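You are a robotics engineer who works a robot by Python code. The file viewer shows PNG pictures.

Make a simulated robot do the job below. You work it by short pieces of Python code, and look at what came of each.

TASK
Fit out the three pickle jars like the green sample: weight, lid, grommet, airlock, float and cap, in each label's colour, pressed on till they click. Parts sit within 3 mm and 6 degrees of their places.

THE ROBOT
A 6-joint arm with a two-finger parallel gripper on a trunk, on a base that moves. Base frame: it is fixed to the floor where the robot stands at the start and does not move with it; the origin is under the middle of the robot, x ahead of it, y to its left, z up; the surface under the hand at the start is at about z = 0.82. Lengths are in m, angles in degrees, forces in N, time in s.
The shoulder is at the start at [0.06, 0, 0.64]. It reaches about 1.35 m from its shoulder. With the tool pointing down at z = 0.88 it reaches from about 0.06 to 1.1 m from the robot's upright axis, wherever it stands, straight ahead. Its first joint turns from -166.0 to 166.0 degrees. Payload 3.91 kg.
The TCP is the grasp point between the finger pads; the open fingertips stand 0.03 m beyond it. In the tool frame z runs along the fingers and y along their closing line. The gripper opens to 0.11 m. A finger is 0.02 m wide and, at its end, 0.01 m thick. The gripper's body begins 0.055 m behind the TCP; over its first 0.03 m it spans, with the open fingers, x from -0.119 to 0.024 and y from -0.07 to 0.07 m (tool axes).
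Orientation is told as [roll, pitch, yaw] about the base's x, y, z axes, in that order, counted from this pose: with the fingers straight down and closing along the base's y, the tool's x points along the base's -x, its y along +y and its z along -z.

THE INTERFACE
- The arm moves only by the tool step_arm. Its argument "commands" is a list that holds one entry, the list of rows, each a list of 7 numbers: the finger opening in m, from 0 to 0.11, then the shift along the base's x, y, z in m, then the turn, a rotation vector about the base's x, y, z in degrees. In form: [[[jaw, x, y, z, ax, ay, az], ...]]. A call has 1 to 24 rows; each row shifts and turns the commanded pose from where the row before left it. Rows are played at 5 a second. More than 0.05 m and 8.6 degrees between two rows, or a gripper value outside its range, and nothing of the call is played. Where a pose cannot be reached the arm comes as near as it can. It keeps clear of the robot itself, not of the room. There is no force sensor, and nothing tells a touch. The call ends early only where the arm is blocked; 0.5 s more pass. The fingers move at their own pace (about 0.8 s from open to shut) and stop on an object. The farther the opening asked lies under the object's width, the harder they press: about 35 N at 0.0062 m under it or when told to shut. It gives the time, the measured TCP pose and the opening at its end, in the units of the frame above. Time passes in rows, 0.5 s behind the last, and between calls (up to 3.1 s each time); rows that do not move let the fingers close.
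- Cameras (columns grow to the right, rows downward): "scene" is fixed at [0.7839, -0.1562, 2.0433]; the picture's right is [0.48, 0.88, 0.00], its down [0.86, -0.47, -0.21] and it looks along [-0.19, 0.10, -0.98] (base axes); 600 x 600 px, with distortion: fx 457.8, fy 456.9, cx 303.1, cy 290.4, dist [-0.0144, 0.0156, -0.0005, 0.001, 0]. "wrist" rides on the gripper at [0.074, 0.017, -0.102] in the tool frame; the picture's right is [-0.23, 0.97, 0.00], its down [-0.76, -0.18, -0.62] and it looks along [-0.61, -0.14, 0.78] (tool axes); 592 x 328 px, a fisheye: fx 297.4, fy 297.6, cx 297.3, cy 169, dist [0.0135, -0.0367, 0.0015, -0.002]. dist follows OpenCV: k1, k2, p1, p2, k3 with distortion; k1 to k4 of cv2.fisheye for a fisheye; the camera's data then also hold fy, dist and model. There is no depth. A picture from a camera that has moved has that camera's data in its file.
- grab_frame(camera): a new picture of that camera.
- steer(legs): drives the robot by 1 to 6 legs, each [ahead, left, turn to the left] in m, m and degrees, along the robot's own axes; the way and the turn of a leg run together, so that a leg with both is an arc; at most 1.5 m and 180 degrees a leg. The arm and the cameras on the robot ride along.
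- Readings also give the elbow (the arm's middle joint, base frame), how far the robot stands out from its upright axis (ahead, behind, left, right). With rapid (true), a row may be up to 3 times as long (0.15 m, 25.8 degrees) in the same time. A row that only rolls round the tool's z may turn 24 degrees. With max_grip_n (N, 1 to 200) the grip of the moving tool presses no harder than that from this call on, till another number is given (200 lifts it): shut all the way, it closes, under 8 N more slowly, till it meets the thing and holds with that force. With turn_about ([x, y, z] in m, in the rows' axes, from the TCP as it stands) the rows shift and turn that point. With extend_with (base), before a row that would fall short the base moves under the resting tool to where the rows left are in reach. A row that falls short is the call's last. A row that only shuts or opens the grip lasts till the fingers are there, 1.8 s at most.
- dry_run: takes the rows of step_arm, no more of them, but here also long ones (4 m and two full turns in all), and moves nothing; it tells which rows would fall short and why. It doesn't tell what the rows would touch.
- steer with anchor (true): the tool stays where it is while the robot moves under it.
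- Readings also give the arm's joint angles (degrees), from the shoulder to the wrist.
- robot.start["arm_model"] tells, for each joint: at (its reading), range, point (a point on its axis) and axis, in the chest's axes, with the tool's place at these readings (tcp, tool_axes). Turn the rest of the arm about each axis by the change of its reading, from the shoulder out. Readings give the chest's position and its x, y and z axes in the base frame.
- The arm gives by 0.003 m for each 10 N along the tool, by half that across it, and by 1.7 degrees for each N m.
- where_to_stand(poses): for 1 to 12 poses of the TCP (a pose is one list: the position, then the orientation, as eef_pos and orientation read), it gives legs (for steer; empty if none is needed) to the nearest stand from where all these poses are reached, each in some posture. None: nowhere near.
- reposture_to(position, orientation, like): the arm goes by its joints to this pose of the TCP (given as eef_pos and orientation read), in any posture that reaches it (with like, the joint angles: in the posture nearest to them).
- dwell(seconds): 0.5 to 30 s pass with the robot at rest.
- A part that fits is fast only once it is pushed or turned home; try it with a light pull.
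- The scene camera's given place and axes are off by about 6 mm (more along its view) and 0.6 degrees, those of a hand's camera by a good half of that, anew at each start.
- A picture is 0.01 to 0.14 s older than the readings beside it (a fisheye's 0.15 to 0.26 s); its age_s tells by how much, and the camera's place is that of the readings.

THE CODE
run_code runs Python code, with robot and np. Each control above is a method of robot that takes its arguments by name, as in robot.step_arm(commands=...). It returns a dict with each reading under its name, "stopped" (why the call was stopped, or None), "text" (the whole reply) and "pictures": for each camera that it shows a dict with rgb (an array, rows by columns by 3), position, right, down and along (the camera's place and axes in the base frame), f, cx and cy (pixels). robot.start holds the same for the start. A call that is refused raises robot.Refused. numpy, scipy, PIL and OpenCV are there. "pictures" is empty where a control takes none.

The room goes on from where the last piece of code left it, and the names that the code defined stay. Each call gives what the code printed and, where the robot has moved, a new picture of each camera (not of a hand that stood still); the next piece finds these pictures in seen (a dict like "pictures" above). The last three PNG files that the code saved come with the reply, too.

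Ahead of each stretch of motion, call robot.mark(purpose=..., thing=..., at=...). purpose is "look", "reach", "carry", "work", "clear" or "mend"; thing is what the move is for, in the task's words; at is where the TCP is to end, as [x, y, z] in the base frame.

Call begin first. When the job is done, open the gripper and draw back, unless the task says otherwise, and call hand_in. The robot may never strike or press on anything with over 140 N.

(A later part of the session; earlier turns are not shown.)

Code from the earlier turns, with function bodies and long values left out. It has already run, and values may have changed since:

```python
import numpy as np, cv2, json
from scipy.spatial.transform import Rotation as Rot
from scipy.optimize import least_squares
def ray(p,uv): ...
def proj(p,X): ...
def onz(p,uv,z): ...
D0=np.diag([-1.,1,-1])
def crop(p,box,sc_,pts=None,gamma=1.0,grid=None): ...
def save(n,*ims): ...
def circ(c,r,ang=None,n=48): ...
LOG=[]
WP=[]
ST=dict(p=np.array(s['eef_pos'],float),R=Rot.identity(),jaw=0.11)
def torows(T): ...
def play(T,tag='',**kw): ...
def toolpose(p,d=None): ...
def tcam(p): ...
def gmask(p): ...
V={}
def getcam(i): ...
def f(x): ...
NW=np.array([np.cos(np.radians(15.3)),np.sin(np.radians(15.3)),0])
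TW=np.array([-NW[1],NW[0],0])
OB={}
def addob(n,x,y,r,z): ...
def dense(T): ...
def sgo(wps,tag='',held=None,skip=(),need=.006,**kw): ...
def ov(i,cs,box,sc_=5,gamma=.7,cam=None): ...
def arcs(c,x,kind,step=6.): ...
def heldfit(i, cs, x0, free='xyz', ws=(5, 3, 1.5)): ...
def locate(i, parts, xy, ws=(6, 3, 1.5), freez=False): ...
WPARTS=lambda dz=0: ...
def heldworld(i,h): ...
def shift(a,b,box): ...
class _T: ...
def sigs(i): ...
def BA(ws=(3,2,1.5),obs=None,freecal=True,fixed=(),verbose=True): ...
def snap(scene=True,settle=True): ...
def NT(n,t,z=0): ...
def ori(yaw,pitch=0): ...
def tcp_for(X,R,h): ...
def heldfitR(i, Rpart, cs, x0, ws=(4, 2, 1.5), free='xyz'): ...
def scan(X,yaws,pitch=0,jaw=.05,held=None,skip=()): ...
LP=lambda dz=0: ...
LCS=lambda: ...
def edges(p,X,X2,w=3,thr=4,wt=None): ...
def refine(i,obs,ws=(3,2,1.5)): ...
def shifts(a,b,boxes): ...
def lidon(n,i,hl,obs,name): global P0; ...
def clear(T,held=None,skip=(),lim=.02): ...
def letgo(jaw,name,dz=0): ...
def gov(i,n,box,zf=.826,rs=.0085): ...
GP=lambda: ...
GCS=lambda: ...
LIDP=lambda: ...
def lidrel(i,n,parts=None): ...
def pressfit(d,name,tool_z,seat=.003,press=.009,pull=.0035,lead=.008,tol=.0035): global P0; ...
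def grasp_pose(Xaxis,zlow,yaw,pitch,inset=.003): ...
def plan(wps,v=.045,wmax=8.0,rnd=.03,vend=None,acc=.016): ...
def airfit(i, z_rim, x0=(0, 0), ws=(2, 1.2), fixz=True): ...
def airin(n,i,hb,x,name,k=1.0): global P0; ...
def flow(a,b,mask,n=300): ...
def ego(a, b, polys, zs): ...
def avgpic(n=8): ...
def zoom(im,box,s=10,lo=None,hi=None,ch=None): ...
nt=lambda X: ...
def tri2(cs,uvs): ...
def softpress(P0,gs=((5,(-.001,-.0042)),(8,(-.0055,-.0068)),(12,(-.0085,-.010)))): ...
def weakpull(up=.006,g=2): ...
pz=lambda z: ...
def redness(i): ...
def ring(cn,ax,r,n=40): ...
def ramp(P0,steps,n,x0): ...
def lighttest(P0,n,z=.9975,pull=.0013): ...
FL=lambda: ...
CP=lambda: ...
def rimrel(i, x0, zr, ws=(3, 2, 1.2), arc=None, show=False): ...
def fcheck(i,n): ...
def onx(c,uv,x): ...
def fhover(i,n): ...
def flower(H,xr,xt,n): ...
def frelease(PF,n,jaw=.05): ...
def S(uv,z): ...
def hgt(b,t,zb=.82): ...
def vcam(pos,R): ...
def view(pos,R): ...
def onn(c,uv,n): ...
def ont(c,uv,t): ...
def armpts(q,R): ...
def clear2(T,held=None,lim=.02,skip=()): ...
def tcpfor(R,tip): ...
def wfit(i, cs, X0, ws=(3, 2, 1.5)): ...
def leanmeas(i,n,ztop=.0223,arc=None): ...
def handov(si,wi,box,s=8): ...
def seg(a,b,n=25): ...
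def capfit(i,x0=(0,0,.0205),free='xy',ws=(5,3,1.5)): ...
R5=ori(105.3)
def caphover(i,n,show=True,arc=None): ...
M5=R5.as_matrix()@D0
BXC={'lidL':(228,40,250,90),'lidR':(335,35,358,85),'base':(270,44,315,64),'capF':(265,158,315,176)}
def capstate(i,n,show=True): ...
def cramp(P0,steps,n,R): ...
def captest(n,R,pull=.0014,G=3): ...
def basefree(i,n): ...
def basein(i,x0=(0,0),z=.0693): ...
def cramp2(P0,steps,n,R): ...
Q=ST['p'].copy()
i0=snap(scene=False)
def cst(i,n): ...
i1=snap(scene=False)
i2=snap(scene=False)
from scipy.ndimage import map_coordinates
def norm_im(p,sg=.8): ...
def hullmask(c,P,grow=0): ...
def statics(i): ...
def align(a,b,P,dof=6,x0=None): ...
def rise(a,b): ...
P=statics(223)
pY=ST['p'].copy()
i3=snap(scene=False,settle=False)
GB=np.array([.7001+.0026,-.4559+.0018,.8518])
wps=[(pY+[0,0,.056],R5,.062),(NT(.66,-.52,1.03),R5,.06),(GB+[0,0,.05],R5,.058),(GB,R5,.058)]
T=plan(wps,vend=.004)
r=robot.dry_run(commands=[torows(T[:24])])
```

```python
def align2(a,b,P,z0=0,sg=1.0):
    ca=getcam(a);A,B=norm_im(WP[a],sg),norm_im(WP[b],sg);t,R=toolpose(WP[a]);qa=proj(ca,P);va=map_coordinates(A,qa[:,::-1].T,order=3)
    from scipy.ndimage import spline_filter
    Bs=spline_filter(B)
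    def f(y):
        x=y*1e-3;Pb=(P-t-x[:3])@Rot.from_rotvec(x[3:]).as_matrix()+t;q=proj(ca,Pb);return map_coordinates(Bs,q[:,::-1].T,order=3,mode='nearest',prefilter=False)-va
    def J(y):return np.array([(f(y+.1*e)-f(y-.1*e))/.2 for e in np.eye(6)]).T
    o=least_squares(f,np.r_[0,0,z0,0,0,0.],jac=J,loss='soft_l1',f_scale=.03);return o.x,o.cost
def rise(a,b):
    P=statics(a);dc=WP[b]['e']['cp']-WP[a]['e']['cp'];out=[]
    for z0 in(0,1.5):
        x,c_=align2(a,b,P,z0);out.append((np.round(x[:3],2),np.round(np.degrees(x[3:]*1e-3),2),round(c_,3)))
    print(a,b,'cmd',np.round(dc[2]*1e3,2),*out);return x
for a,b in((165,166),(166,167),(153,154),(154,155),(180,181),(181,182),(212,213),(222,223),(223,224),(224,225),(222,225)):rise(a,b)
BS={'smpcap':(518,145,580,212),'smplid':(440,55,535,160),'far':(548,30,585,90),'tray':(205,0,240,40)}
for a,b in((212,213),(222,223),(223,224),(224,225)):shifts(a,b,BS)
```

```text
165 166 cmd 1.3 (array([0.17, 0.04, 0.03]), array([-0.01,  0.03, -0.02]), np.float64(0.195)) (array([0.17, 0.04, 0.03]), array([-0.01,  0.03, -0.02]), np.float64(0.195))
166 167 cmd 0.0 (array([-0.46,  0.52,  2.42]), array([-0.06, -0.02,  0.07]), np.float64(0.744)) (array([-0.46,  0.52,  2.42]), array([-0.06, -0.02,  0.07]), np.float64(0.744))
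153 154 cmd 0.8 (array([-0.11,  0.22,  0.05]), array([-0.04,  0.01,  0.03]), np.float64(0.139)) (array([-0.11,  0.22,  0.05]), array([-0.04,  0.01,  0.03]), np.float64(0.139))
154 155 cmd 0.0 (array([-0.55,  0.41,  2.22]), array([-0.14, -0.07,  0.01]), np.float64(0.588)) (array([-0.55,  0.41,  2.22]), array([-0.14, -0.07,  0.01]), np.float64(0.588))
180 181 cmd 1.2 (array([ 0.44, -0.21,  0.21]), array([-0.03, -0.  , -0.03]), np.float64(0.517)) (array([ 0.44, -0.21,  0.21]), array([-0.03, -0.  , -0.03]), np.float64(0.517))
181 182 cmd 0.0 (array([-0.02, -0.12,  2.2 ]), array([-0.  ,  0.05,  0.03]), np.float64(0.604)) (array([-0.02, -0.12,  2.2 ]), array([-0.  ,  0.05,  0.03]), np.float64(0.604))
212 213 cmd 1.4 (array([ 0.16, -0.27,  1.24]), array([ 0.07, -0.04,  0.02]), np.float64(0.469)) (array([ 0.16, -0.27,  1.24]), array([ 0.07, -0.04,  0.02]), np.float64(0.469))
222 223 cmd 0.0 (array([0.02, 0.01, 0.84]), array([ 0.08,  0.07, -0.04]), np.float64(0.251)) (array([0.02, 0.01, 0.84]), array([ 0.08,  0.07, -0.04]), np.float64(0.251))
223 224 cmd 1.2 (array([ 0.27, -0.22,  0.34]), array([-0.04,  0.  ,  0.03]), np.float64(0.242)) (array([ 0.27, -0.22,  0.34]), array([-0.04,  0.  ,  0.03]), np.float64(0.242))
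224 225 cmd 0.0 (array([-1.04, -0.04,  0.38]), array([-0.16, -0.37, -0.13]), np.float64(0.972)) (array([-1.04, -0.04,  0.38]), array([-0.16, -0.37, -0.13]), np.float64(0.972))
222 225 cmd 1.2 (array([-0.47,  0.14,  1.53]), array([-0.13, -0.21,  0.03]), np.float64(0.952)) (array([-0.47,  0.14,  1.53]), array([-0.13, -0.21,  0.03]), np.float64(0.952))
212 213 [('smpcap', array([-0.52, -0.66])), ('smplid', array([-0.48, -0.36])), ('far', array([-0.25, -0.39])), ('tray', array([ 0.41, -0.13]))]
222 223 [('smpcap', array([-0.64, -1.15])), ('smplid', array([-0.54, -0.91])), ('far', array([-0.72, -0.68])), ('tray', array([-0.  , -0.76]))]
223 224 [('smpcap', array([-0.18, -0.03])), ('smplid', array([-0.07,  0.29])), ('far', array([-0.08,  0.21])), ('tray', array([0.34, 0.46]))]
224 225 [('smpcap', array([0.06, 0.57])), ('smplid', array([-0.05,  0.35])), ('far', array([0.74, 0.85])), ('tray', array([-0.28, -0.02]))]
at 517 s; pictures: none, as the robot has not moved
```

```python
i0=snap(scene=False);l,c_=cst(i0,'Y')
Q=ST['p'].copy()
if abs(c_[1]-.0003)>.0005:Q=Q+M5@[0,c_[1]-.0003,0];print('trim',c_[1])
robot.mark(purpose='work',thing='yellow cap',at=(Q+[0,0,.0016]).tolist())
play([(Q,R5,.049),(Q,R5,0.)],'lightgrip',max_grip_n=2);i1=snap(scene=False);cst(i1,'Y');rise(i0,i1)
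play([(Q+[0,0,.0008],R5,0.),(Q+[0,0,.0016],R5,0.)],'pull');i2=snap(scene=False);cst(i2,'Y');rise(i1,i2)
shifts(i0,i1,BXC);shifts(i1,i2,BXC)
```

```text
pic 226 s61 tool=[ 0.8588 -0.1636  1.0336] dev_mm=[-2.9 -0.8  0.5] rot=[ 0.01 -0.23  0.13] w=0.0601
226 lid [ 0.0002 -0.0003  0.0867] 0.26 cap [ 0.0005 -0.0005  0.0009] 0.14 lid-cap 0.0858 rel-cmd -0.9464
trim -0.0005301525394966102
[226] lightgrip t=519.4 rows=2 pos=[ 0.8586 -0.1634  1.0337] dev_mm=[-3.9 -0.9  0.6] ori=[ -0.2  -0.2 105.4] w=0.0443 j=[11.7, 22.1, 0.0, 65.3, 0.3, 92.3, -117.1] 
pic 227 s61 tool=[ 0.8588 -0.1632  1.0336] dev_mm=[-3.7 -0.7  0.5] rot=[ 0.22 -0.05  0.13] w=0.0443
227 lid [0.0007 0.0006 0.0862] 0.25 cap [0.0002 0.0003 0.001 ] 0.14 lid-cap 0.0852 rel-cmd -0.9469
226 227 cmd 0.0 (array([ 1.16,  0.17, -0.02]), array([ 0.24,  0.23, -0.03]), np.float64(0.602)) (array([ 1.16,  0.17, -0.02]), array([ 0.24,  0.23, -0.03]), np.float64(0.602))
[227] pull t=520.3 rows=2 pos=[ 0.8588 -0.1637  1.0339] dev_mm=[-3.7 -1.2 -0.8] ori=[ -0.1  -0.3 105.4] w=0.0443 j=[11.7, 22.2, 0.0, 65.2, 0.3, 92.5, -117.1] 
pic 228 s61 tool=[ 0.8592 -0.1641  1.0339] dev_mm=[-3.3 -1.6 -0.8] rot=[0.26 0.07 0.08] w=0.0443
228 lid [0.0004 0.0005 0.0864] 0.31 cap [0.0002 0.0003 0.0009] 0.15 lid-cap 0.0854 rel-cmd -0.9483
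227 228 cmd 1.6 (array([ 0.22, -0.24,  0.4 ]), array([-0.  ,  0.12,  0.03]), np.float64(0.212)) (array([ 0.22, -0.24,  0.4 ]), array([-0.  ,  0.12,  0.03]), np.float64(0.212))
226 227 [('lidL', array([ 0.78, -0.67])), ('lidR', array([ 0.33, -2.36])), ('base', array([ 1.16, -0.62])), ('capF', array([0.72, 0.29]))]
227 228 [('lidL', array([ 0.7 , -0.09])), ('lidR', array([-0.42, -0.08])), ('base', array([-0.  ,  0.17])), ('capF', array([-0.15,  0.01]))]
at 521 s; pictures: scene, wrist
```

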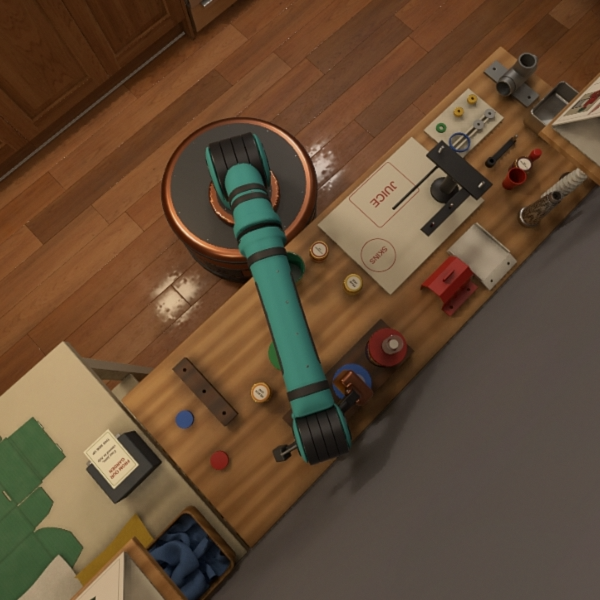

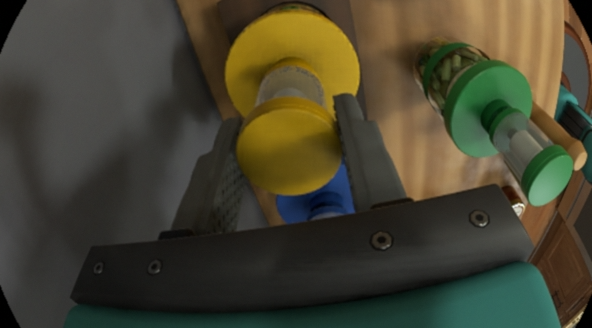

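```python
play([(Q+[0,0,.0023],R5,0.)],'pull');i3=snap(scene=False);cst(i3,'Y');rise(i2,i3);rise(i1,i3);shifts(i2,i3,BXC)
```

```text
[228] pull t=521.3 rows=1 pos=[ 0.8608 -0.1626  1.0343] dev_mm=[-1.7 -0.1 -1.1] ori=[ -0.1  -0.3 105.4] w=0.0443 j=[11.6, 22.2, 0.0, 64.9, 0.2, 92.7, -117.0] 
pic 229 s61 tool=[ 0.8588 -0.1632  1.0353] dev_mm=[-3.7 -0.7 -0.1] rot=[0.28 0.03 0.11] w=0.0443
229 lid [0.0009 0.0008 0.0881] 0.2 cap [0.0002 0.0003 0.0009] 0.15 lid-cap 0.0872 rel-cmd -0.9473
228 229 cmd 0.7 (array([0.1 , 0.56, 1.52]), array([-0.05, -0.  , -0.03]), np.float64(0.608)) (array([0.1 , 0.56, 1.52]), array([-0.05, -0.  , -0.03]), np.float64(0.608))
227 229 cmd 2.3 (array([0.31, 0.35, 1.92]), array([-0.05,  0.12,  0.01]), np.float64(0.593)) (array([0.31, 0.35, 1.92]), array([-0.05,  0.12,  0.01]), np.float64(0.593))
228 229 [('lidL', array([ 0.63, -1.03])), ('lidR', array([-0.76, -2.28])), ('base', array([ 0.38, -1.13])), ('capF', array([ 0.06, -0.08]))]
at 522 s; pictures: scene, wrist
```

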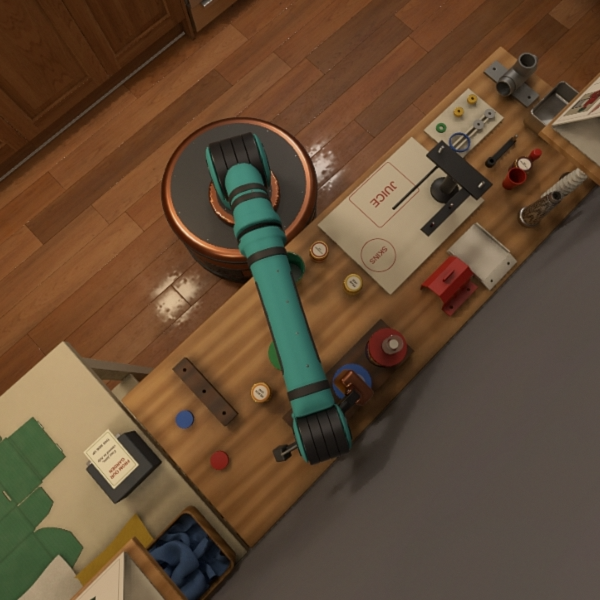

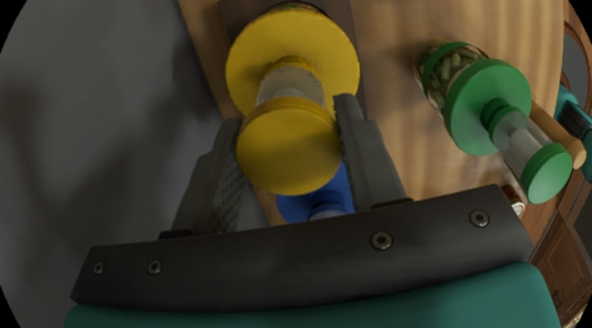

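```python
for k in(222,223,224,226,227,228,229):
    c_=capfit(k,(0,0,.0005),'xyz',(3,2,1.5))[0]
    print(k,'base',basein(k,z=c_[2]+.0595),'cap',c_,'lid',lidrel(k,'Y',LIDP()[:3])[1])
BXE={'collar':(275,52,308,62),'baseT':(272,63,310,74),'baseL':(252,78,268,98),'baseR':(314,76,330,98),'float':(275,87,305,96),'skirt':(265,95,315,112)}
shifts(227,228,BXE);shifts(228,229,BXE)
save('a.png',crop(WP[227],(245,45,335,120),9,grid=10,gamma=.9),crop(WP[229],(245,45,335,120),9,grid=10,gamma=.9))
```

```text
222 base (array([-0.0001, -0.0003,  0.0588]), 0.17) cap [-0.0001  0.0001 -0.0007] lid [ 0.0003 -0.0002  0.0851]
223 base (array([-0.0002, -0.0002,  0.06  ]), 0.17) cap [-0.0008  0.0002  0.0005] lid [ 0.001  -0.0002  0.0836]
224 base (array([-0.0002, -0.0001,  0.0599]), 0.18) cap [-0.0007  0.0002  0.0004] lid [ 0.0003 -0.0001  0.0852]
226 base (array([ 0.0004, -0.0007,  0.0604]), 0.1) cap [ 0.0005 -0.0005  0.0009] lid [ 0.0002 -0.0003  0.0867]
227 base (array([0.0004, 0.    , 0.0605]), 0.16) cap [0.0002 0.0003 0.001 ] lid [0.0007 0.0006 0.0862]
228 base (array([0.0004, 0.    , 0.0604]), 0.24) cap [0.0002 0.0003 0.0009] lid [0.0004 0.0005 0.0864]
229 base (array([0.0004, 0.0001, 0.0604]), 0.17) cap [0.0002 0.0003 0.0009] lid [0.0009 0.0008 0.0881]
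227 228 [('collar', array([0.08, 0.15])), ('baseT', array([ 0.11, -0.34])), ('baseL', array([ 0.47, -0.65])), ('baseR', array([0.14, 0.73])), ('float', array([0.01, 0.07])), ('skirt', array([-0.03, -0.11]))]
228 229 [('collar', array([ 0.31, -1.55])), ('baseT', array([-0.21,  0.24])), ('baseL', array([-0.14, -0.38])), ('baseR', array([0.44, 0.26])), ('float', array([-0.02,  0.22])), ('skirt', array([ 0.08, -0.08]))]
at 522 s; pictures: a.png
```

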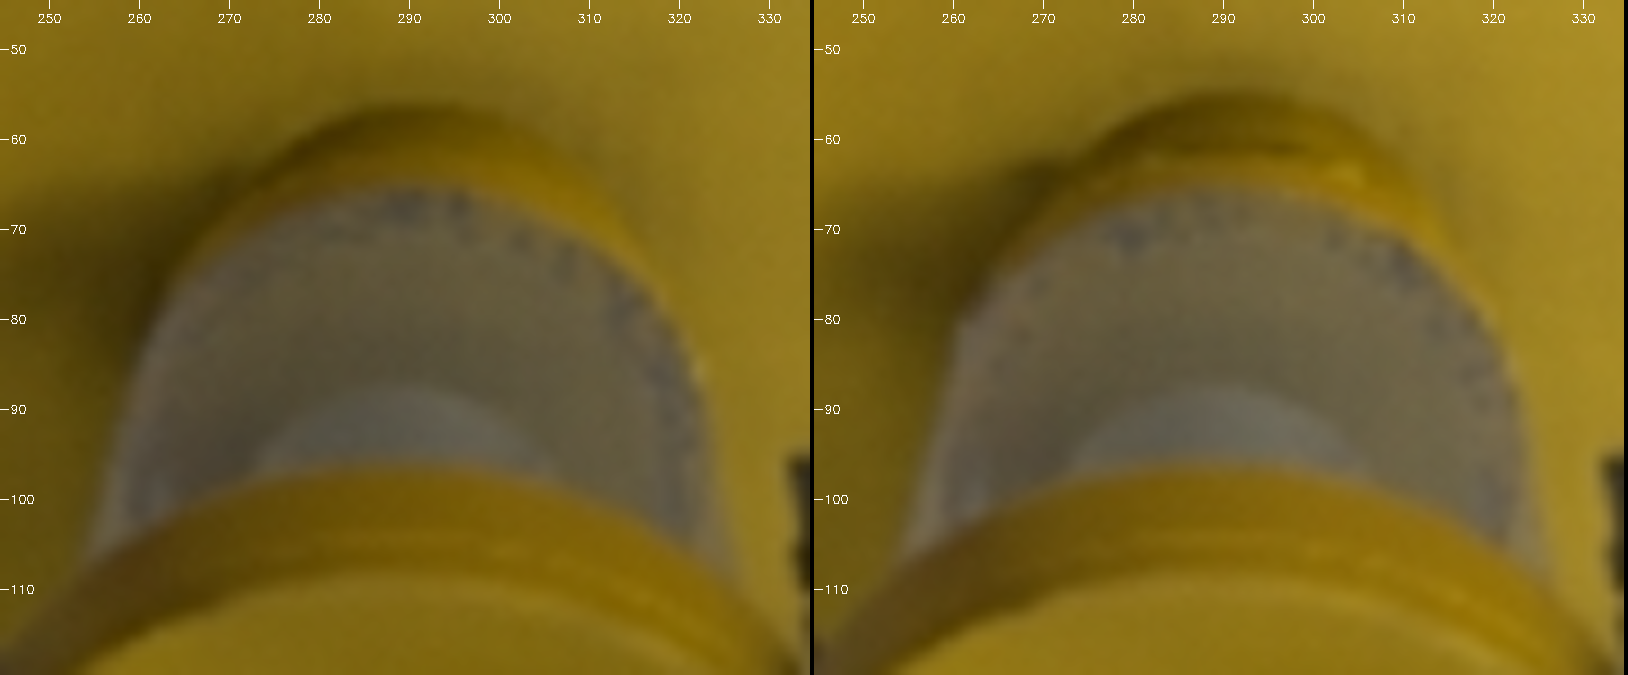

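```python
for k,p_ in enumerate(WP):
    e=p_['e']
    if 100<e['t']<305:
        j=[n for n,x in enumerate(LOG) if x is e][0];tg=e['tag'] if e['tag']!='rest' else LOG[j-1]['tag']
        print(k,e['t'],tg,round(e['cp'][2],4),'dev',np.round((toolpose(p_)[0]-e['cp'])*1e3,1),e['w'])
```

```text
41 104.5 gY over lid 1.004 dev [-2.8 -0.5  1.2] 0.0236
42 106.9 press 0.9788 dev [-2.6 -0.9  9.7] 0.0236
43 108.3 pull 0.9908 dev [-1.4 -0.3  1.5] 0.0236
44 110.4 grip 0.9896 dev [-2.1  0.3  1.1] 0.0237
45 113.0 clear, press 0.9801 dev [-2.9 -1.   8.5] 0.0237
46 114.4 pull 0.9926 dev [-1.7 -1.4 -2. ] 0.0237
47 118.6 gB hover 0.886 dev [-1.7 -0.2  0.5] 0.0358
48 120.7 grip 0.8573 dev [-1.4 -0.9  0.7] 0.022
49 124.6 gB over lid 1.0057 dev [-1.6 -0.1  0.7] 0.022
50 126.7 press 0.9816 dev [-2.7 -2.7  7.9] 0.022
51 128.3 pull 0.9924 dev [-1.7 -0.7 -1.2] 0.022
52 132.9 aR hover 0.951 dev [-2.8 -0.7 -0.4] 0.056
53 135.5 grip 0.8954 dev [-3.2 -0.6  1.3] 0.0356
54 140.7 aR over jar 1.047 dev [-1.8 -0.7  0.1] 0.0356
55 142.3 aR half 1.0303 dev [-3.3 -0.8  5.1] 0.0356
56 143.7 lift, shift 1.0393 dev [-2.1 -1.9  0.3] 0.0356
57 147.0 press 1.0055 dev [-2.4 -1.4  8.6] 0.0356
58 148.4 pull 1.018 dev [-2.3 -1.5  0.2] 0.0356
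59 150.0 lift clear 1.04 dev [-3.1 -0.6  0.2] 0.0356
60 151.8 seat 1.01 dev [-3.1 -1.5 10.5] 0.0356
61 153.1 lift, shift 1.0225 dev [-2.4 -1.7 -0. ] 0.0356
62 155.4 press 1.0052 dev [-2.1 -1.2  8.9] 0.0356
63 157.2 pull 1.0157 dev [-1.9 -1.5  0.6] 0.0356
64 158.8 lift clear 1.0402 dev [-2.1 -1.4  0.9] 0.0356
65 160.4 over collar 1.0228 dev [-2.1 -1.3  1.5] 0.0356
66 162.6 press 1.0023 dev [-2.8 -1.5 12.4] 0.0356
67 164.7 light pull 1.0168 dev [-2.8 -1.6 -0.9] 0.036
68 166.5 lift clear 1.0588 dev [-2.3 -0.8  0.2] 0.036
69 168.3 over collar 1.0228 dev [-2.8 -1.6  0.7] 0.036
70 169.7 seat 1.013 dev [-2.  -2.5  2.1] 0.036
71 171.3 press, sliding 1.0045 dev [-2.6 -1.8  4.8] 0.036
72 172.8 light pull 1.0135 dev [-3.1 -1.9 -0.3] 0.036
73 175.2 clear, over collar 1.0172 dev [-2.4 -2.  -0.1] 0.0361
74 176.7 seat 1.0073 dev [-2.8 -2.5  1.7] 0.0361
75 178.2 press, sliding 0.9968 dev [-3.  -1.9 11.6] 0.0361
76 179.6 ease 1.0068 dev [-2.3 -1.4  0.9] 0.0361
77 181.4 light pull 1.0125 dev [-2.  -2.3  0.5] 0.0361
78 183.6 clear, over collar 1.0136 dev [-2.6 -1.8  1.6] 0.0359
79 185.8 press 0.9977 dev [-3.4 -2.4  5.1] 0.036
80 187.1 press 0.9946 dev [-3.2 -2.4  8.1] 0.0359
81 190.1 up along 1.025 dev [-3.1 -2.4 -0.3] 0.0429
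82 191.5 weak grip 1.025 dev [-3.1 -1.2  0. ] 0.0357
83 193.0 light pull 1.03 dev [-2.6 -2.2  1.2] 0.0361
84 194.7 lift clear 1.075 dev [-2.2 -2.3 -0.5] 0.0354
85 196.5 over collar 1.034 dev [-3.  -1.6  0.3] 0.0358
86 200.7 press, sliding 0.9954 dev [-2.5 -2.5 13.1] 0.0361
87 203.2 weak grip 1.001 dev [-2.2 -1.7  0.3] 0.0375
88 204.7 light pull 1.006 dev [-2.1 -2.1  0.2] 0.0375
89 211.0 to rack edge 0.914 dev [-3.  -1.8  0.7] 0.0365
90 212.9 down beside edge 0.8818 dev [-2.9 -1.2  0.3] 0.0365
91 214.2 touch edge 0.8818 dev [-2.2 -4.5 -0.6] 0.0365
92 215.5 lean grommet on edge 0.8818 dev [-0.9 -9.3  0.5] 0.0365
93 217.2 draw up 0.8898 dev [-3.7 -8.3 -3.9] 0.0365
94 219.0 off edge 0.8855 dev [-3.3 -1.   0. ] 0.0365
95 224.5 over rack hole 0.9072 dev [-1.1 -1.3  0.4] 0.0365
96 229.4 gR hover 0.891 dev [-2.8 -0.   1.3] 0.0364
97 236.8 gR over lid 1.002 dev [-2.1 -2.1 -0.1] 0.0242
98 239.1 press 0.9816 dev [-1.5 -1.4  8.3] 0.0241
99 241.9 light pull 0.9921 dev [-2.8 -1.9 -0.9] 0.025
100 248.0 aR down, grip 0.904 dev [-2.6 -1.5 -0.4] 0.0359
101 253.1 aR over grommet 1.0485 dev [-3.  -2.5 -0.3] 0.0359
102 255.4 enter 1.0242 dev [-2.2 -2.1  0.7] 0.0366
103 258.3 relax grip 1.0112 dev [-2.2 -2.6  1.5] 0.0361
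104 259.8 light pull 1.0182 dev [-2.6 -1.3  1. ] 0.0361
105 261.6 lift clear 1.0402 dev [-2.6 -2.2  0.9] 0.0361
106 263.0 over collar 1.0212 dev [-1.8 -1.9  0.4] 0.0361
107 264.9 gentle press 1.0099 dev [-1.4 -2.   1.8] 0.0361
108 265.9 relax grip 1.0099 dev [-1.3 -2.1  1.7] 0.0361
109 267.4 light pull 1.0149 dev [-1.3 -1.1  0. ] 0.0361
110 268.8 gentle press 1.0072 dev [-3.  -2.   2.1] 0.0361
111 270.0 relax grip 1.0072 dev [-3.  -2.4  2.7] 0.0358
112 271.7 light pull 1.0127 dev [-2.9 -1.9  0.7] 0.0358
113 274.6 grip base 1.001 dev [-2.9 -2.2  0.3] 0.0364
114 277.1 clear, over collar 1.01 dev [-3.2 -1.8 -0.1] 0.0364
115 279.4 press 0.9945 dev [-3.  -1.2  5.5] 0.0364
116 281.3 relax grip 0.9998 dev [-2.8 -2.8  0.3] 0.0375
117 282.9 light pull 1.0048 dev [-3.6 -3.1  0. ] 0.0375
118 285.3 clear, over collar 1.0103 dev [-3.1 -2.2  0.7] 0.0364
119 286.9 set 1.002 dev [-2.  -1.3  1.3] 0.0364
120 287.9 open 1.002 dev [-2.2 -0.6  0.8] 0.0458
121 290.9 narrow 1.0635 dev [-3.6 -1.6 -0.3] 0.0281
122 292.5 press rim 1.0505 dev [-2.6 -2.4  9. ] 0.0278
123 294.0 draw back 1.0635 dev [-4.4 -2.1  1.1] 0.0278
124 296.5 down along 0.9985 dev [-3.2 -1.4  1. ] 0.0455
125 298.0 weak grip 0.9985 dev [-3.1 -1.5  1.2] 0.0372
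126 299.6 light pull 1.0025 dev [-3.1 -1.2  0.3] 0.0377
at 522 s; pictures: none, as the robot has not moved
```

```python
def rise(a,b,z0s=(0,)):
    P=statics(a);dc=WP[b]['e']['cp']-WP[a]['e']['cp'];best=None
    zp=(toolpose(WP[b])[0]-toolpose(WP[a])[0])[2]*1e3
    for z0 in(0,zp):
        x,c_=align2(a,b,P,z0)
        if best is None or c_<best[1]:best=(x,c_)
    x=best[0];print(a,b,'cmd',np.round(dc[2]*1e3,2),'pose',round(zp,2),'moved',np.round(x[:3],2),'rot',np.round(np.degrees(x[3:]*1e-3),2),round(best[1],2));return x
for a,b in((57,66),(62,66),(66,67),(62,63),(57,58)):rise(a,b)
print()
for a in list(range(206,212))+list(range(216,222)):rise(a,a+1)
rise(212,219);rise(212,220)
save('a.png',crop(WP[66],(210,20,370,230),4.5,grid=10,gamma=.8),crop(WP[67],(210,20,370,230),4.5,grid=10,gamma=.8))
```

```text
57 66 cmd -3.24 pose 0.52 moved [ 0.41 -0.51 -0.11] rot [ 0.15  0.14 -0.03] 0.2
62 66 cmd -2.9 pose 0.6 moved [-0.17 -0.24  0.1 ] rot [ 0.09 -0.12 -0.01] 0.31
66 67 cmd 14.5 pose 1.23 moved [-0.02  0.43  2.37] rot [-0.24  0.32  0.01] 0.51
62 63 cmd 10.5 pose 2.2 moved [0.12 1.03 2.73] rot [-0.09  0.    0.07] 0.42
57 58 cmd 12.5 pose 4.03 moved [-0.11  0.94  3.88] rot [-0.11  0.09  0.04] 0.6

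206 207 cmd -4.7 pose -1.85 moved [ 0.05 -0.17 -0.81] rot [-0.02 -0.02  0.05] 0.26
207 208 cmd -2.3 pose -2.87 moved [-0.12 -0.03 -2.16] rot [ 0.07 -0.01 -0.01] 0.42
208 209 cmd -2.4 pose -0.23 moved [-0.32  0.09 -1.  ] rot [ 0.03 -0.12  0.04] 0.27
209 210 cmd -2.4 pose 0.05 moved [ 0.39 -0.26 -1.03] rot [ 0.04 -0.02  0.  ] 0.26
210 211 cmd 0.0 pose -7.65 moved [ 1.18 -0.57 -7.26] rot [-0.21  0.37 -0.02] 1.57
211 212 cmd 0.0 pose 0.35 moved [-0.1   0.6   0.58] rot [ 0.04  0.11 -0.06] 0.28
216 217 cmd -7.2 pose -6.69 moved [ 1.57 -1.33 -6.97] rot [ 0.19  0.17 -0.02] 1.47
217 218 cmd -4.5 pose -1.97 moved [-0.16  0.89 -1.18] rot [-0.04 -0.1  -0.02] 0.35
218 219 cmd -2.3 pose -0.02 moved [ 0.29 -0.3  -1.31] rot [0.06 0.08 0.03] 0.79
219 220 cmd -2.4 pose -0.15 moved [-0.13 -0.27 -0.05] rot [ 0.07 -0.11 -0.03] 0.22
220 221 cmd -3.6 pose -1.71 moved [-0.35  0.31 -0.51] rot [-0.04 -0.29  0.04] 0.31
221 222 cmd 0.0 pose -9.35 moved [ 0.54 -0.74 -9.95] rot [0.38 0.5  0.02] 2.27
212 219 cmd -4.8 pose -0.0 moved [ 0.34  0.36 -0.49] rot [ 0.   -0.07  0.02] 0.31
212 220 cmd -7.2 pose -0.15 moved [ 0.19  0.14 -0.55] rot [ 0.08 -0.19  0.  ] 0.33
at 522 s; pictures: a.png
```

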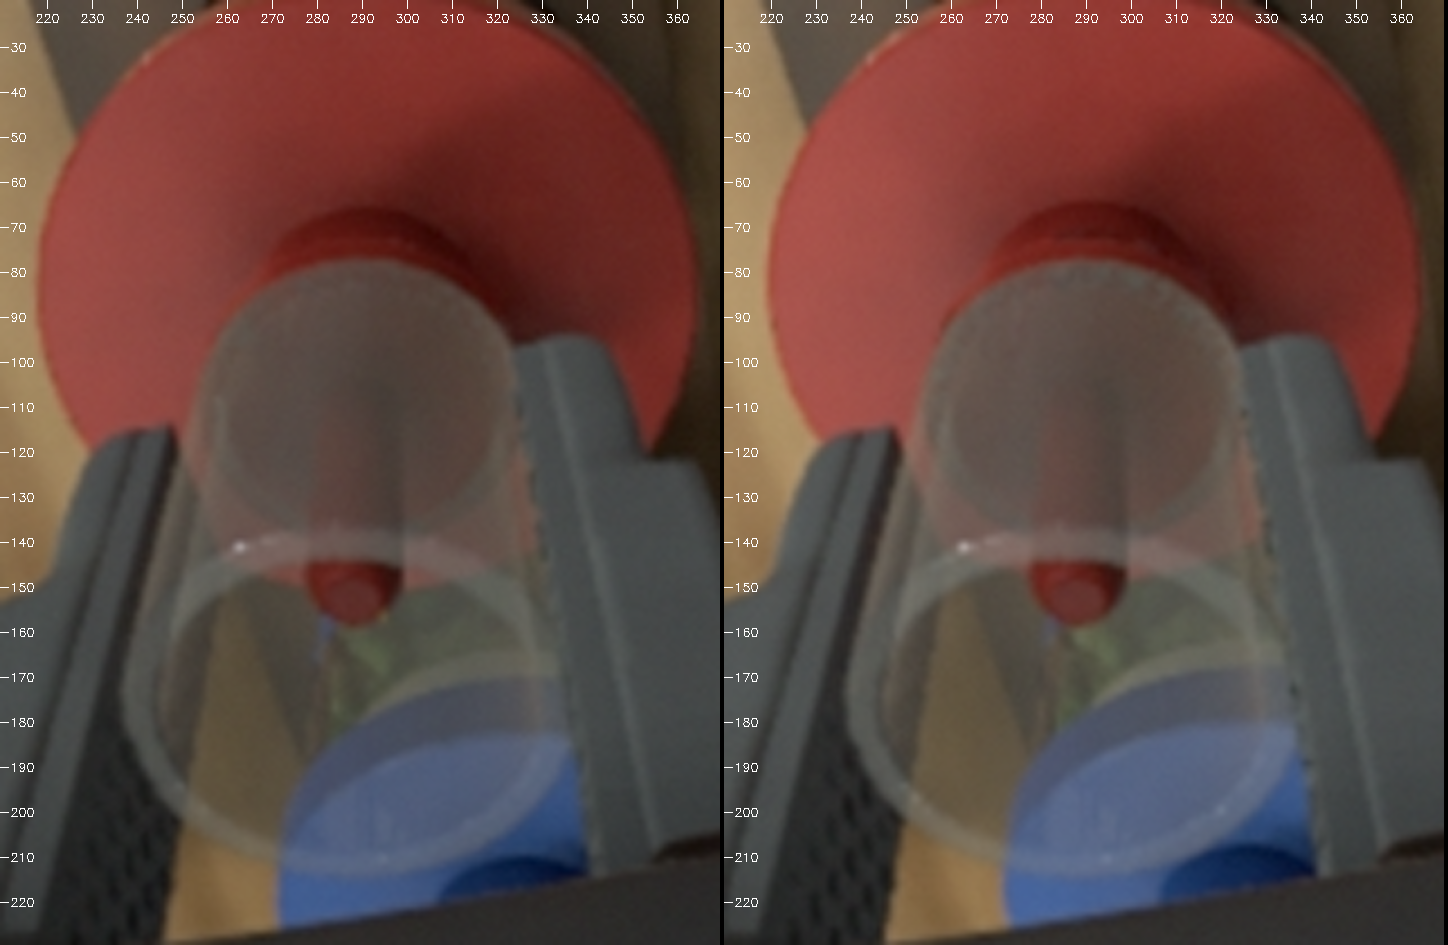

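```python
Q0=np.r_[ST['p'][:2],1.0333]+M5@[.0002,.0004,0]
robot.mark(purpose='mend',thing='yellow grommet',at=Q0.tolist())
play([(Q0+[0,0,dz],R5,0.) for dz in(.006,.012,.019,.024,.024,.019,.013,.0095)],'clear, over collar',max_grip_n=4)
i=snap(scene=False);print(basein(i,z=.0604),lidrel(i,'Y',LIDP()[:3])[1:],capfit(i,(0,0,.0009),'xyz',(3,2,1.5))[::2])
```

```text
[229] clear, over collar t=523.7 rows=8 pos=[ 0.8599 -0.1638  1.0422] dev_mm=[-2.2 -1.  -0.6] ori=[ -0.1  -0.3 105.4] w=0.0443 j=[11.7, 22.3, 0.0, 64.0, 0.2, 93.6, -117.1] 
pic 230 s61 tool=[ 0.8597 -0.1644  1.043 ] dev_mm=[-2.5 -1.7  0.2] rot=[0.28 0.03 0.11] w=0.0443
(array([0.0003, 0.0001, 0.0604]), 0.18) (array([-0.0001,  0.0004,  0.0963]), 0.23) (array([0.0002, 0.0003, 0.0009]), 0.15)
at 524 s; pictures: scene, wrist
```

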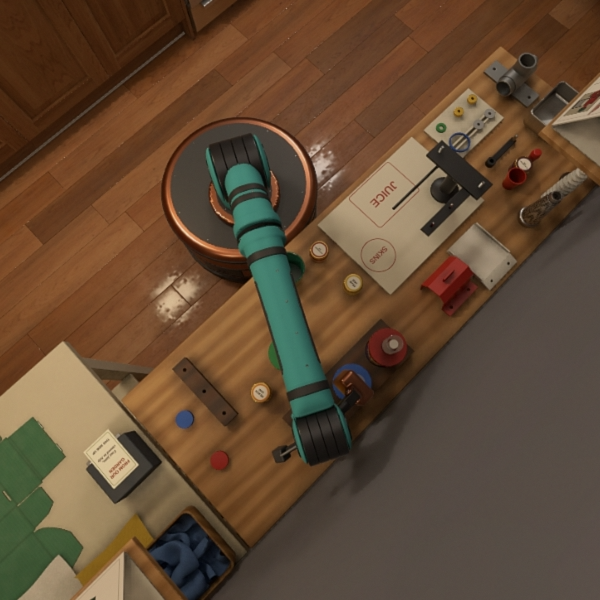

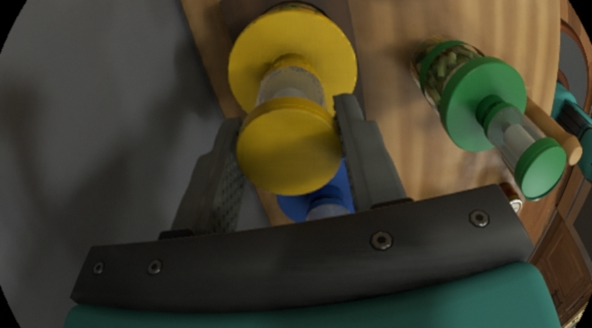

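```python
Q1=Q0+M5@[-.0004,.0001,0]
play([(Q1+[0,0,dz],R5,0.) for dz in(.0085,.006,.0035,.001,-.001)],'enter collar',max_grip_n=5)
i=snap(scene=False);cst(i,'Y');rise(227,i);shifts(227,i,BXC)
```

```text
[230] enter collar t=525.6 rows=5 pos=[ 0.858  -0.1641  1.034 ] dev_mm=[-3.9 -1.7  1.7] ori=[ -0.2  -0.2 105.4] w=0.0443 j=[11.6, 22.1, 0.0, 65.3, 0.2, 92.4, -117.1] 
pic 231 s61 tool=[ 0.8586 -0.1634  1.0348] dev_mm=[-3.3 -1.   2.5] rot=[ 0.32 -0.01  0.06] w=0.0443
231 lid [0.0007 0.0001 0.0876] 0.25 cap [0.0001 0.0003 0.001 ] 0.15 lid-cap 0.0867 rel-cmd -0.9447
227 231 cmd -0.8 pose 1.14 moved [-0.55 -0.11  1.1 ] rot [ 0.    0.03 -0.03] 0.5
227 231 [('lidL', array([-0.06, -0.59])), ('lidR', array([-1.61, -1.22])), ('base', array([-0.79, -0.39])), ('capF', array([-0.41, -0.02]))]
at 526 s; pictures: scene, wrist
```

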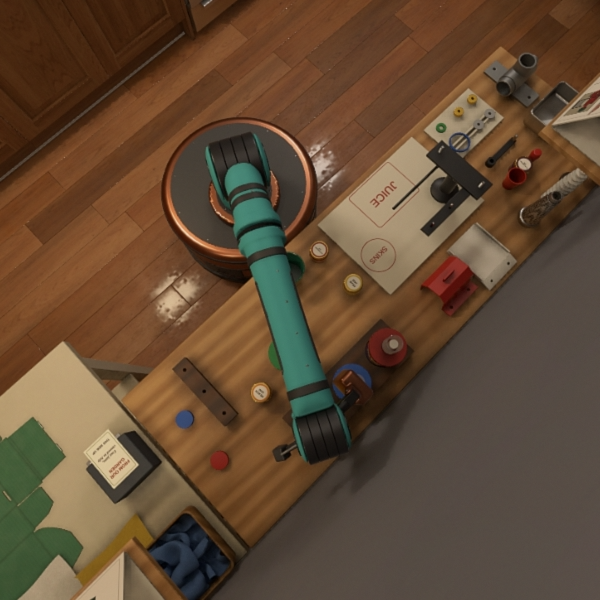

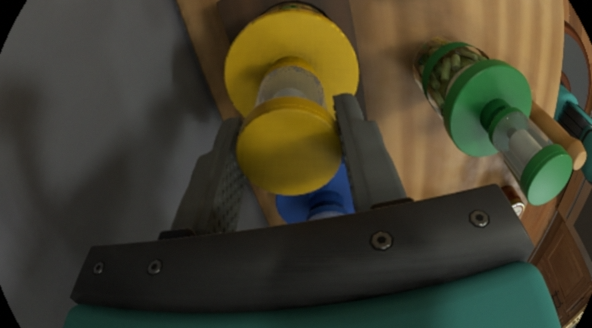

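```python
play([(Q1+[0,0,dz],R5,0.) for dz in(-.0024,-.0037,-.0049)],'press',max_grip_n=8)
i=snap(scene=False);cst(i,'Y');rise(231,i);rise(227,i);shifts(231,i,BXC)
```

```text
[231] press t=527.0 rows=3 pos=[ 0.8591 -0.1639  1.0322] dev_mm=[-2.8 -1.5  3.8] ori=[ -0.2  -0.3 105.4] w=0.0443 j=[11.7, 22.1, 0.0, 65.4, 0.3, 92.3, -117.1] 
pic 232 s61 tool=[ 0.8586 -0.1638  1.0325] dev_mm=[-3.4 -1.4  4.1] rot=[ 0.27 -0.01  0.17] w=0.044
232 lid [ 0.0005 -0.0001  0.0856] 0.31 cap [0.0002 0.0003 0.0004] 0.14 lid-cap 0.0852 rel-cmd -0.9428
231 232 cmd -3.9 pose -2.27 moved [-0.01 -0.34 -1.6 ] rot [0.04 0.01 0.04] 0.59
227 232 cmd -4.7 pose -1.14 moved [-0.65 -0.42 -0.5 ] rot [ 0.02  0.01 -0.  ] 0.29
231 232 [('lidL', array([-0.33,  0.57])), ('lidR', array([0.05, 0.71])), ('base', array([-0.34,  0.85])), ('capF', array([0.37, 0.62]))]
at 527 s; pictures: scene, wrist
```

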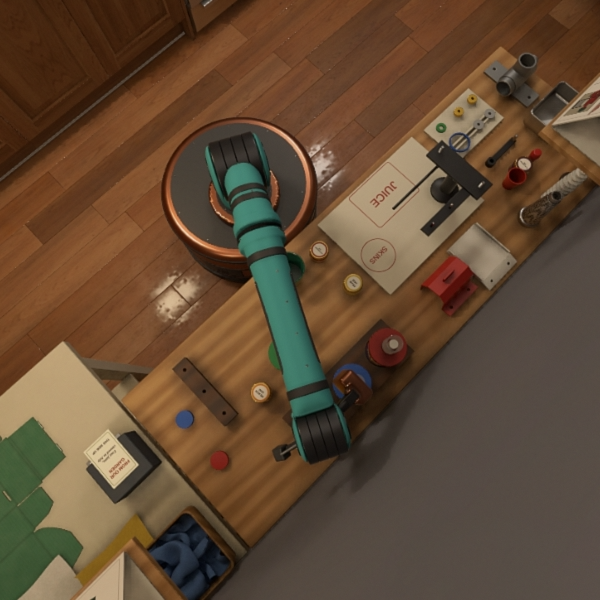

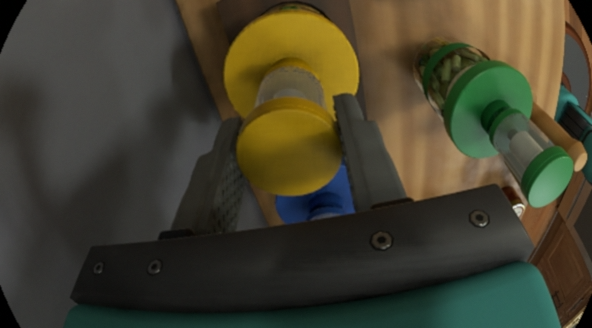

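```python
play([(Q1+[0,0,dz],R5,0.) for dz in(-.0059,-.0068)],'press',max_grip_n=10)
Q=ST['p'].copy()
play([(Q,R5,.05),(Q,R5,.05)],'open');i0=snap(scene=False);l,c_=cst(i0,'Y')
```

```text
[232] press t=527.9 rows=2 pos=[ 0.8592 -0.1637  1.0318] dev_mm=[-2.7 -1.3  5.3] ori=[ -0.2  -0.2 105.5] w=0.0441 j=[11.6, 22.1, 0.0, 65.4, 0.2, 92.3, -117.1] 
[232] open t=529.1 rows=2 pos=[ 0.8595 -0.1642  1.0266] dev_mm=[-2.4 -1.8  0.1] ori=[ -0.1  -0.3 105.5] w=0.0497 j=[11.7, 22.0, 0.0, 66.1, 0.3, 91.7, -117.1] 
pic 233 s61 tool=[ 0.8589 -0.1634  1.0272] dev_mm=[-3.1 -1.   0.7] rot=[0.26 0.01 0.21] w=0.0497
233 lid [0.0005 0.0005 0.0802] 0.29 cap [ 0.0002  0.0008 -0.0055] 0.25 lid-cap 0.0856 rel-cmd -0.9463
at 530 s; pictures: scene, wrist
```

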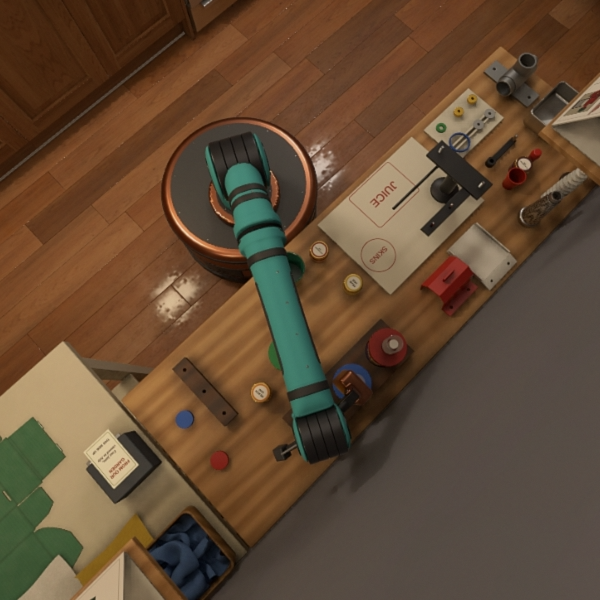

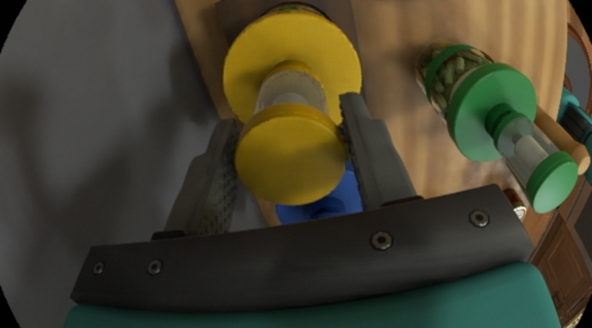

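```python
def feather(n,R,c_,load=.0012):
    Q=ST['p'].copy()+(R.as_matrix()@D0)@[0,(c_[1]-.0003)*.8,0]
    play([(Q,R,.0475),(Q,R,0.)],'lightgrip',max_grip_n=1);i1=snap(scene=False);l1,c1=cst(i1,n)
    dv=toolpose(WP[i1])[0][2]-Q[2];pull=float(np.clip(dv-.0001+load,.0007,.0018))
    play([(Q+[0,0,pull*f_],R,0.) for f_ in(.35,.7,1)],'pull');i2=snap(scene=False);cst(i2,n);x=rise(i1,i2)
    q=proj(tcam(WP[i1]),[c1+[-.022,0,0]])[0];bx={'capFar':(int(q[0])-25,int(q[1])-14,int(q[0])+25,int(q[1])+6)}
    shifts(i1,i2,bx);return i1,i2
robot.mark(purpose='work',thing='yellow cap',at=(ST['p']+[0,0,.0015]).tolist())
i1,i2=feather('Y',R5,c_)
```

```text
[233] lightgrip t=530.4 rows=2 pos=[ 0.8592 -0.1643  1.0267] dev_mm=[-2.3 -1.8  0.2] ori=[  0.   -0.4 105.5] w=0.0443 j=[11.7, 22.0, 0.0, 66.1, 0.3, 91.8, -117.2] 
pic 234 s61 tool=[ 0.8586 -0.1636  1.0272] dev_mm=[-2.9 -1.1  0.7] rot=[0.32 0.11 0.21] w=0.0443
234 lid [0.0006 0.0001 0.0798] 0.27 cap [ 0.0006  0.0003 -0.0058] 0.14 lid-cap 0.0856 rel-cmd -0.9467
[234] pull t=531.8 rows=3 pos=[ 0.8591 -0.1637  1.0276] dev_mm=[-2.4 -1.2 -0.7] ori=[  0.   -0.4 105.5] w=0.0443 j=[11.7, 22.0, 0.0, 66.1, 0.3, 91.9, -117.2] 
pic 235 s61 tool=[ 0.8589 -0.1639  1.0285] dev_mm=[-2.7 -1.4  0.2] rot=[0.32 0.11 0.15] w=0.0443
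235 lid [ 0.0007 -0.0004  0.0815] 0.26 cap [ 0.0008  0.0003 -0.0066] 0.15 lid-cap 0.0881 rel-cmd -0.9467
234 235 cmd 1.77 pose 1.31 moved [-0.4  -0.13  1.61] rot [ 0.    0.02 -0.01] 0.41
234 235 [('capFar', array([0.1 , 0.85]))]
at 532 s; pictures: scene, wrist
```

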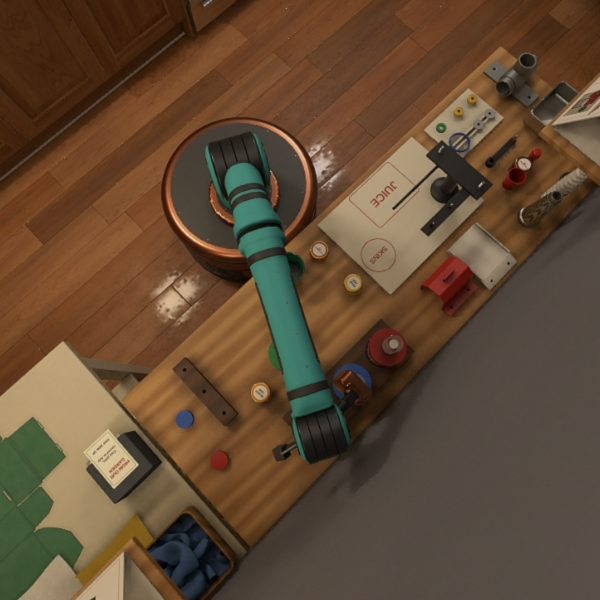

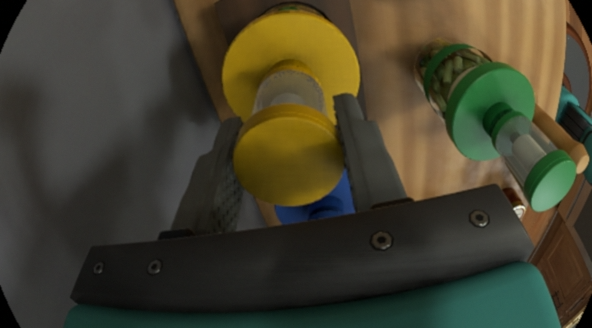

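```python
for k in(233,234,235):
    l=lidrel(k,'Y',LIDP()[:3])[1];c_=capfit(k,(0,0,-.006),'xyz',(3,2,1.5))[0]
    print(k,'base(with cap)',basein(k,z=c_[2]+.0595),'base(with lid)',basein(k,z=l[2]-.0261),'cap',c_,'lid',l)
BXF={'collar':(275,54,308,64),'baseT':(272,66,310,77),'float':(275,91,305,101),'skirt':(265,100,315,118)}
shifts(233,234,BXF);shifts(234,235,BXF)
save('a.png',crop(WP[234],(245,45,335,125),9,grid=10,gamma=.9),crop(WP[235],(245,45,335,125),9,grid=10,gamma=.9))
save('b.png',crop(WP[234],(205,80,375,220),4.7,grid=10,gamma=.8),crop(WP[235],(205,80,375,220),4.7,grid=10,gamma=.8))
```

```text
233 base(with cap) (array([0.0002, 0.0006, 0.054 ]), 0.13) base(with lid) (array([0.0002, 0.0006, 0.0541]), 0.12) cap [ 0.0002  0.0008 -0.0055] lid [0.0005 0.0005 0.0802]
234 base(with cap) (array([ 0.0007, -0.0001,  0.0537]), 0.2) base(with lid) (array([ 0.0007, -0.0001,  0.0537]), 0.17) cap [ 0.0006  0.0003 -0.0058] lid [0.0006 0.0001 0.0798]
235 base(with cap) (array([ 0.0008, -0.0003,  0.0529]), 0.17) base(with lid) (array([-0.0001, -0.0005,  0.0554]), 0.19) cap [ 0.0008  0.0003 -0.0066] lid [ 0.0007 -0.0004  0.0815]
233 234 [('collar', array([-0.42, -0.06])), ('baseT', array([-1.89,  0.16])), ('float', array([-1.97, -0.11])), ('skirt', array([-1.63, -0.59]))]
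234 235 [('collar', array([-0.7 , -0.71])), ('baseT', array([0.21, 0.57])), ('float', array([-0.29,  0.7 ])), ('skirt', array([-1.04,  0.53]))]
at 532 s; pictures: a.png, b.png
```

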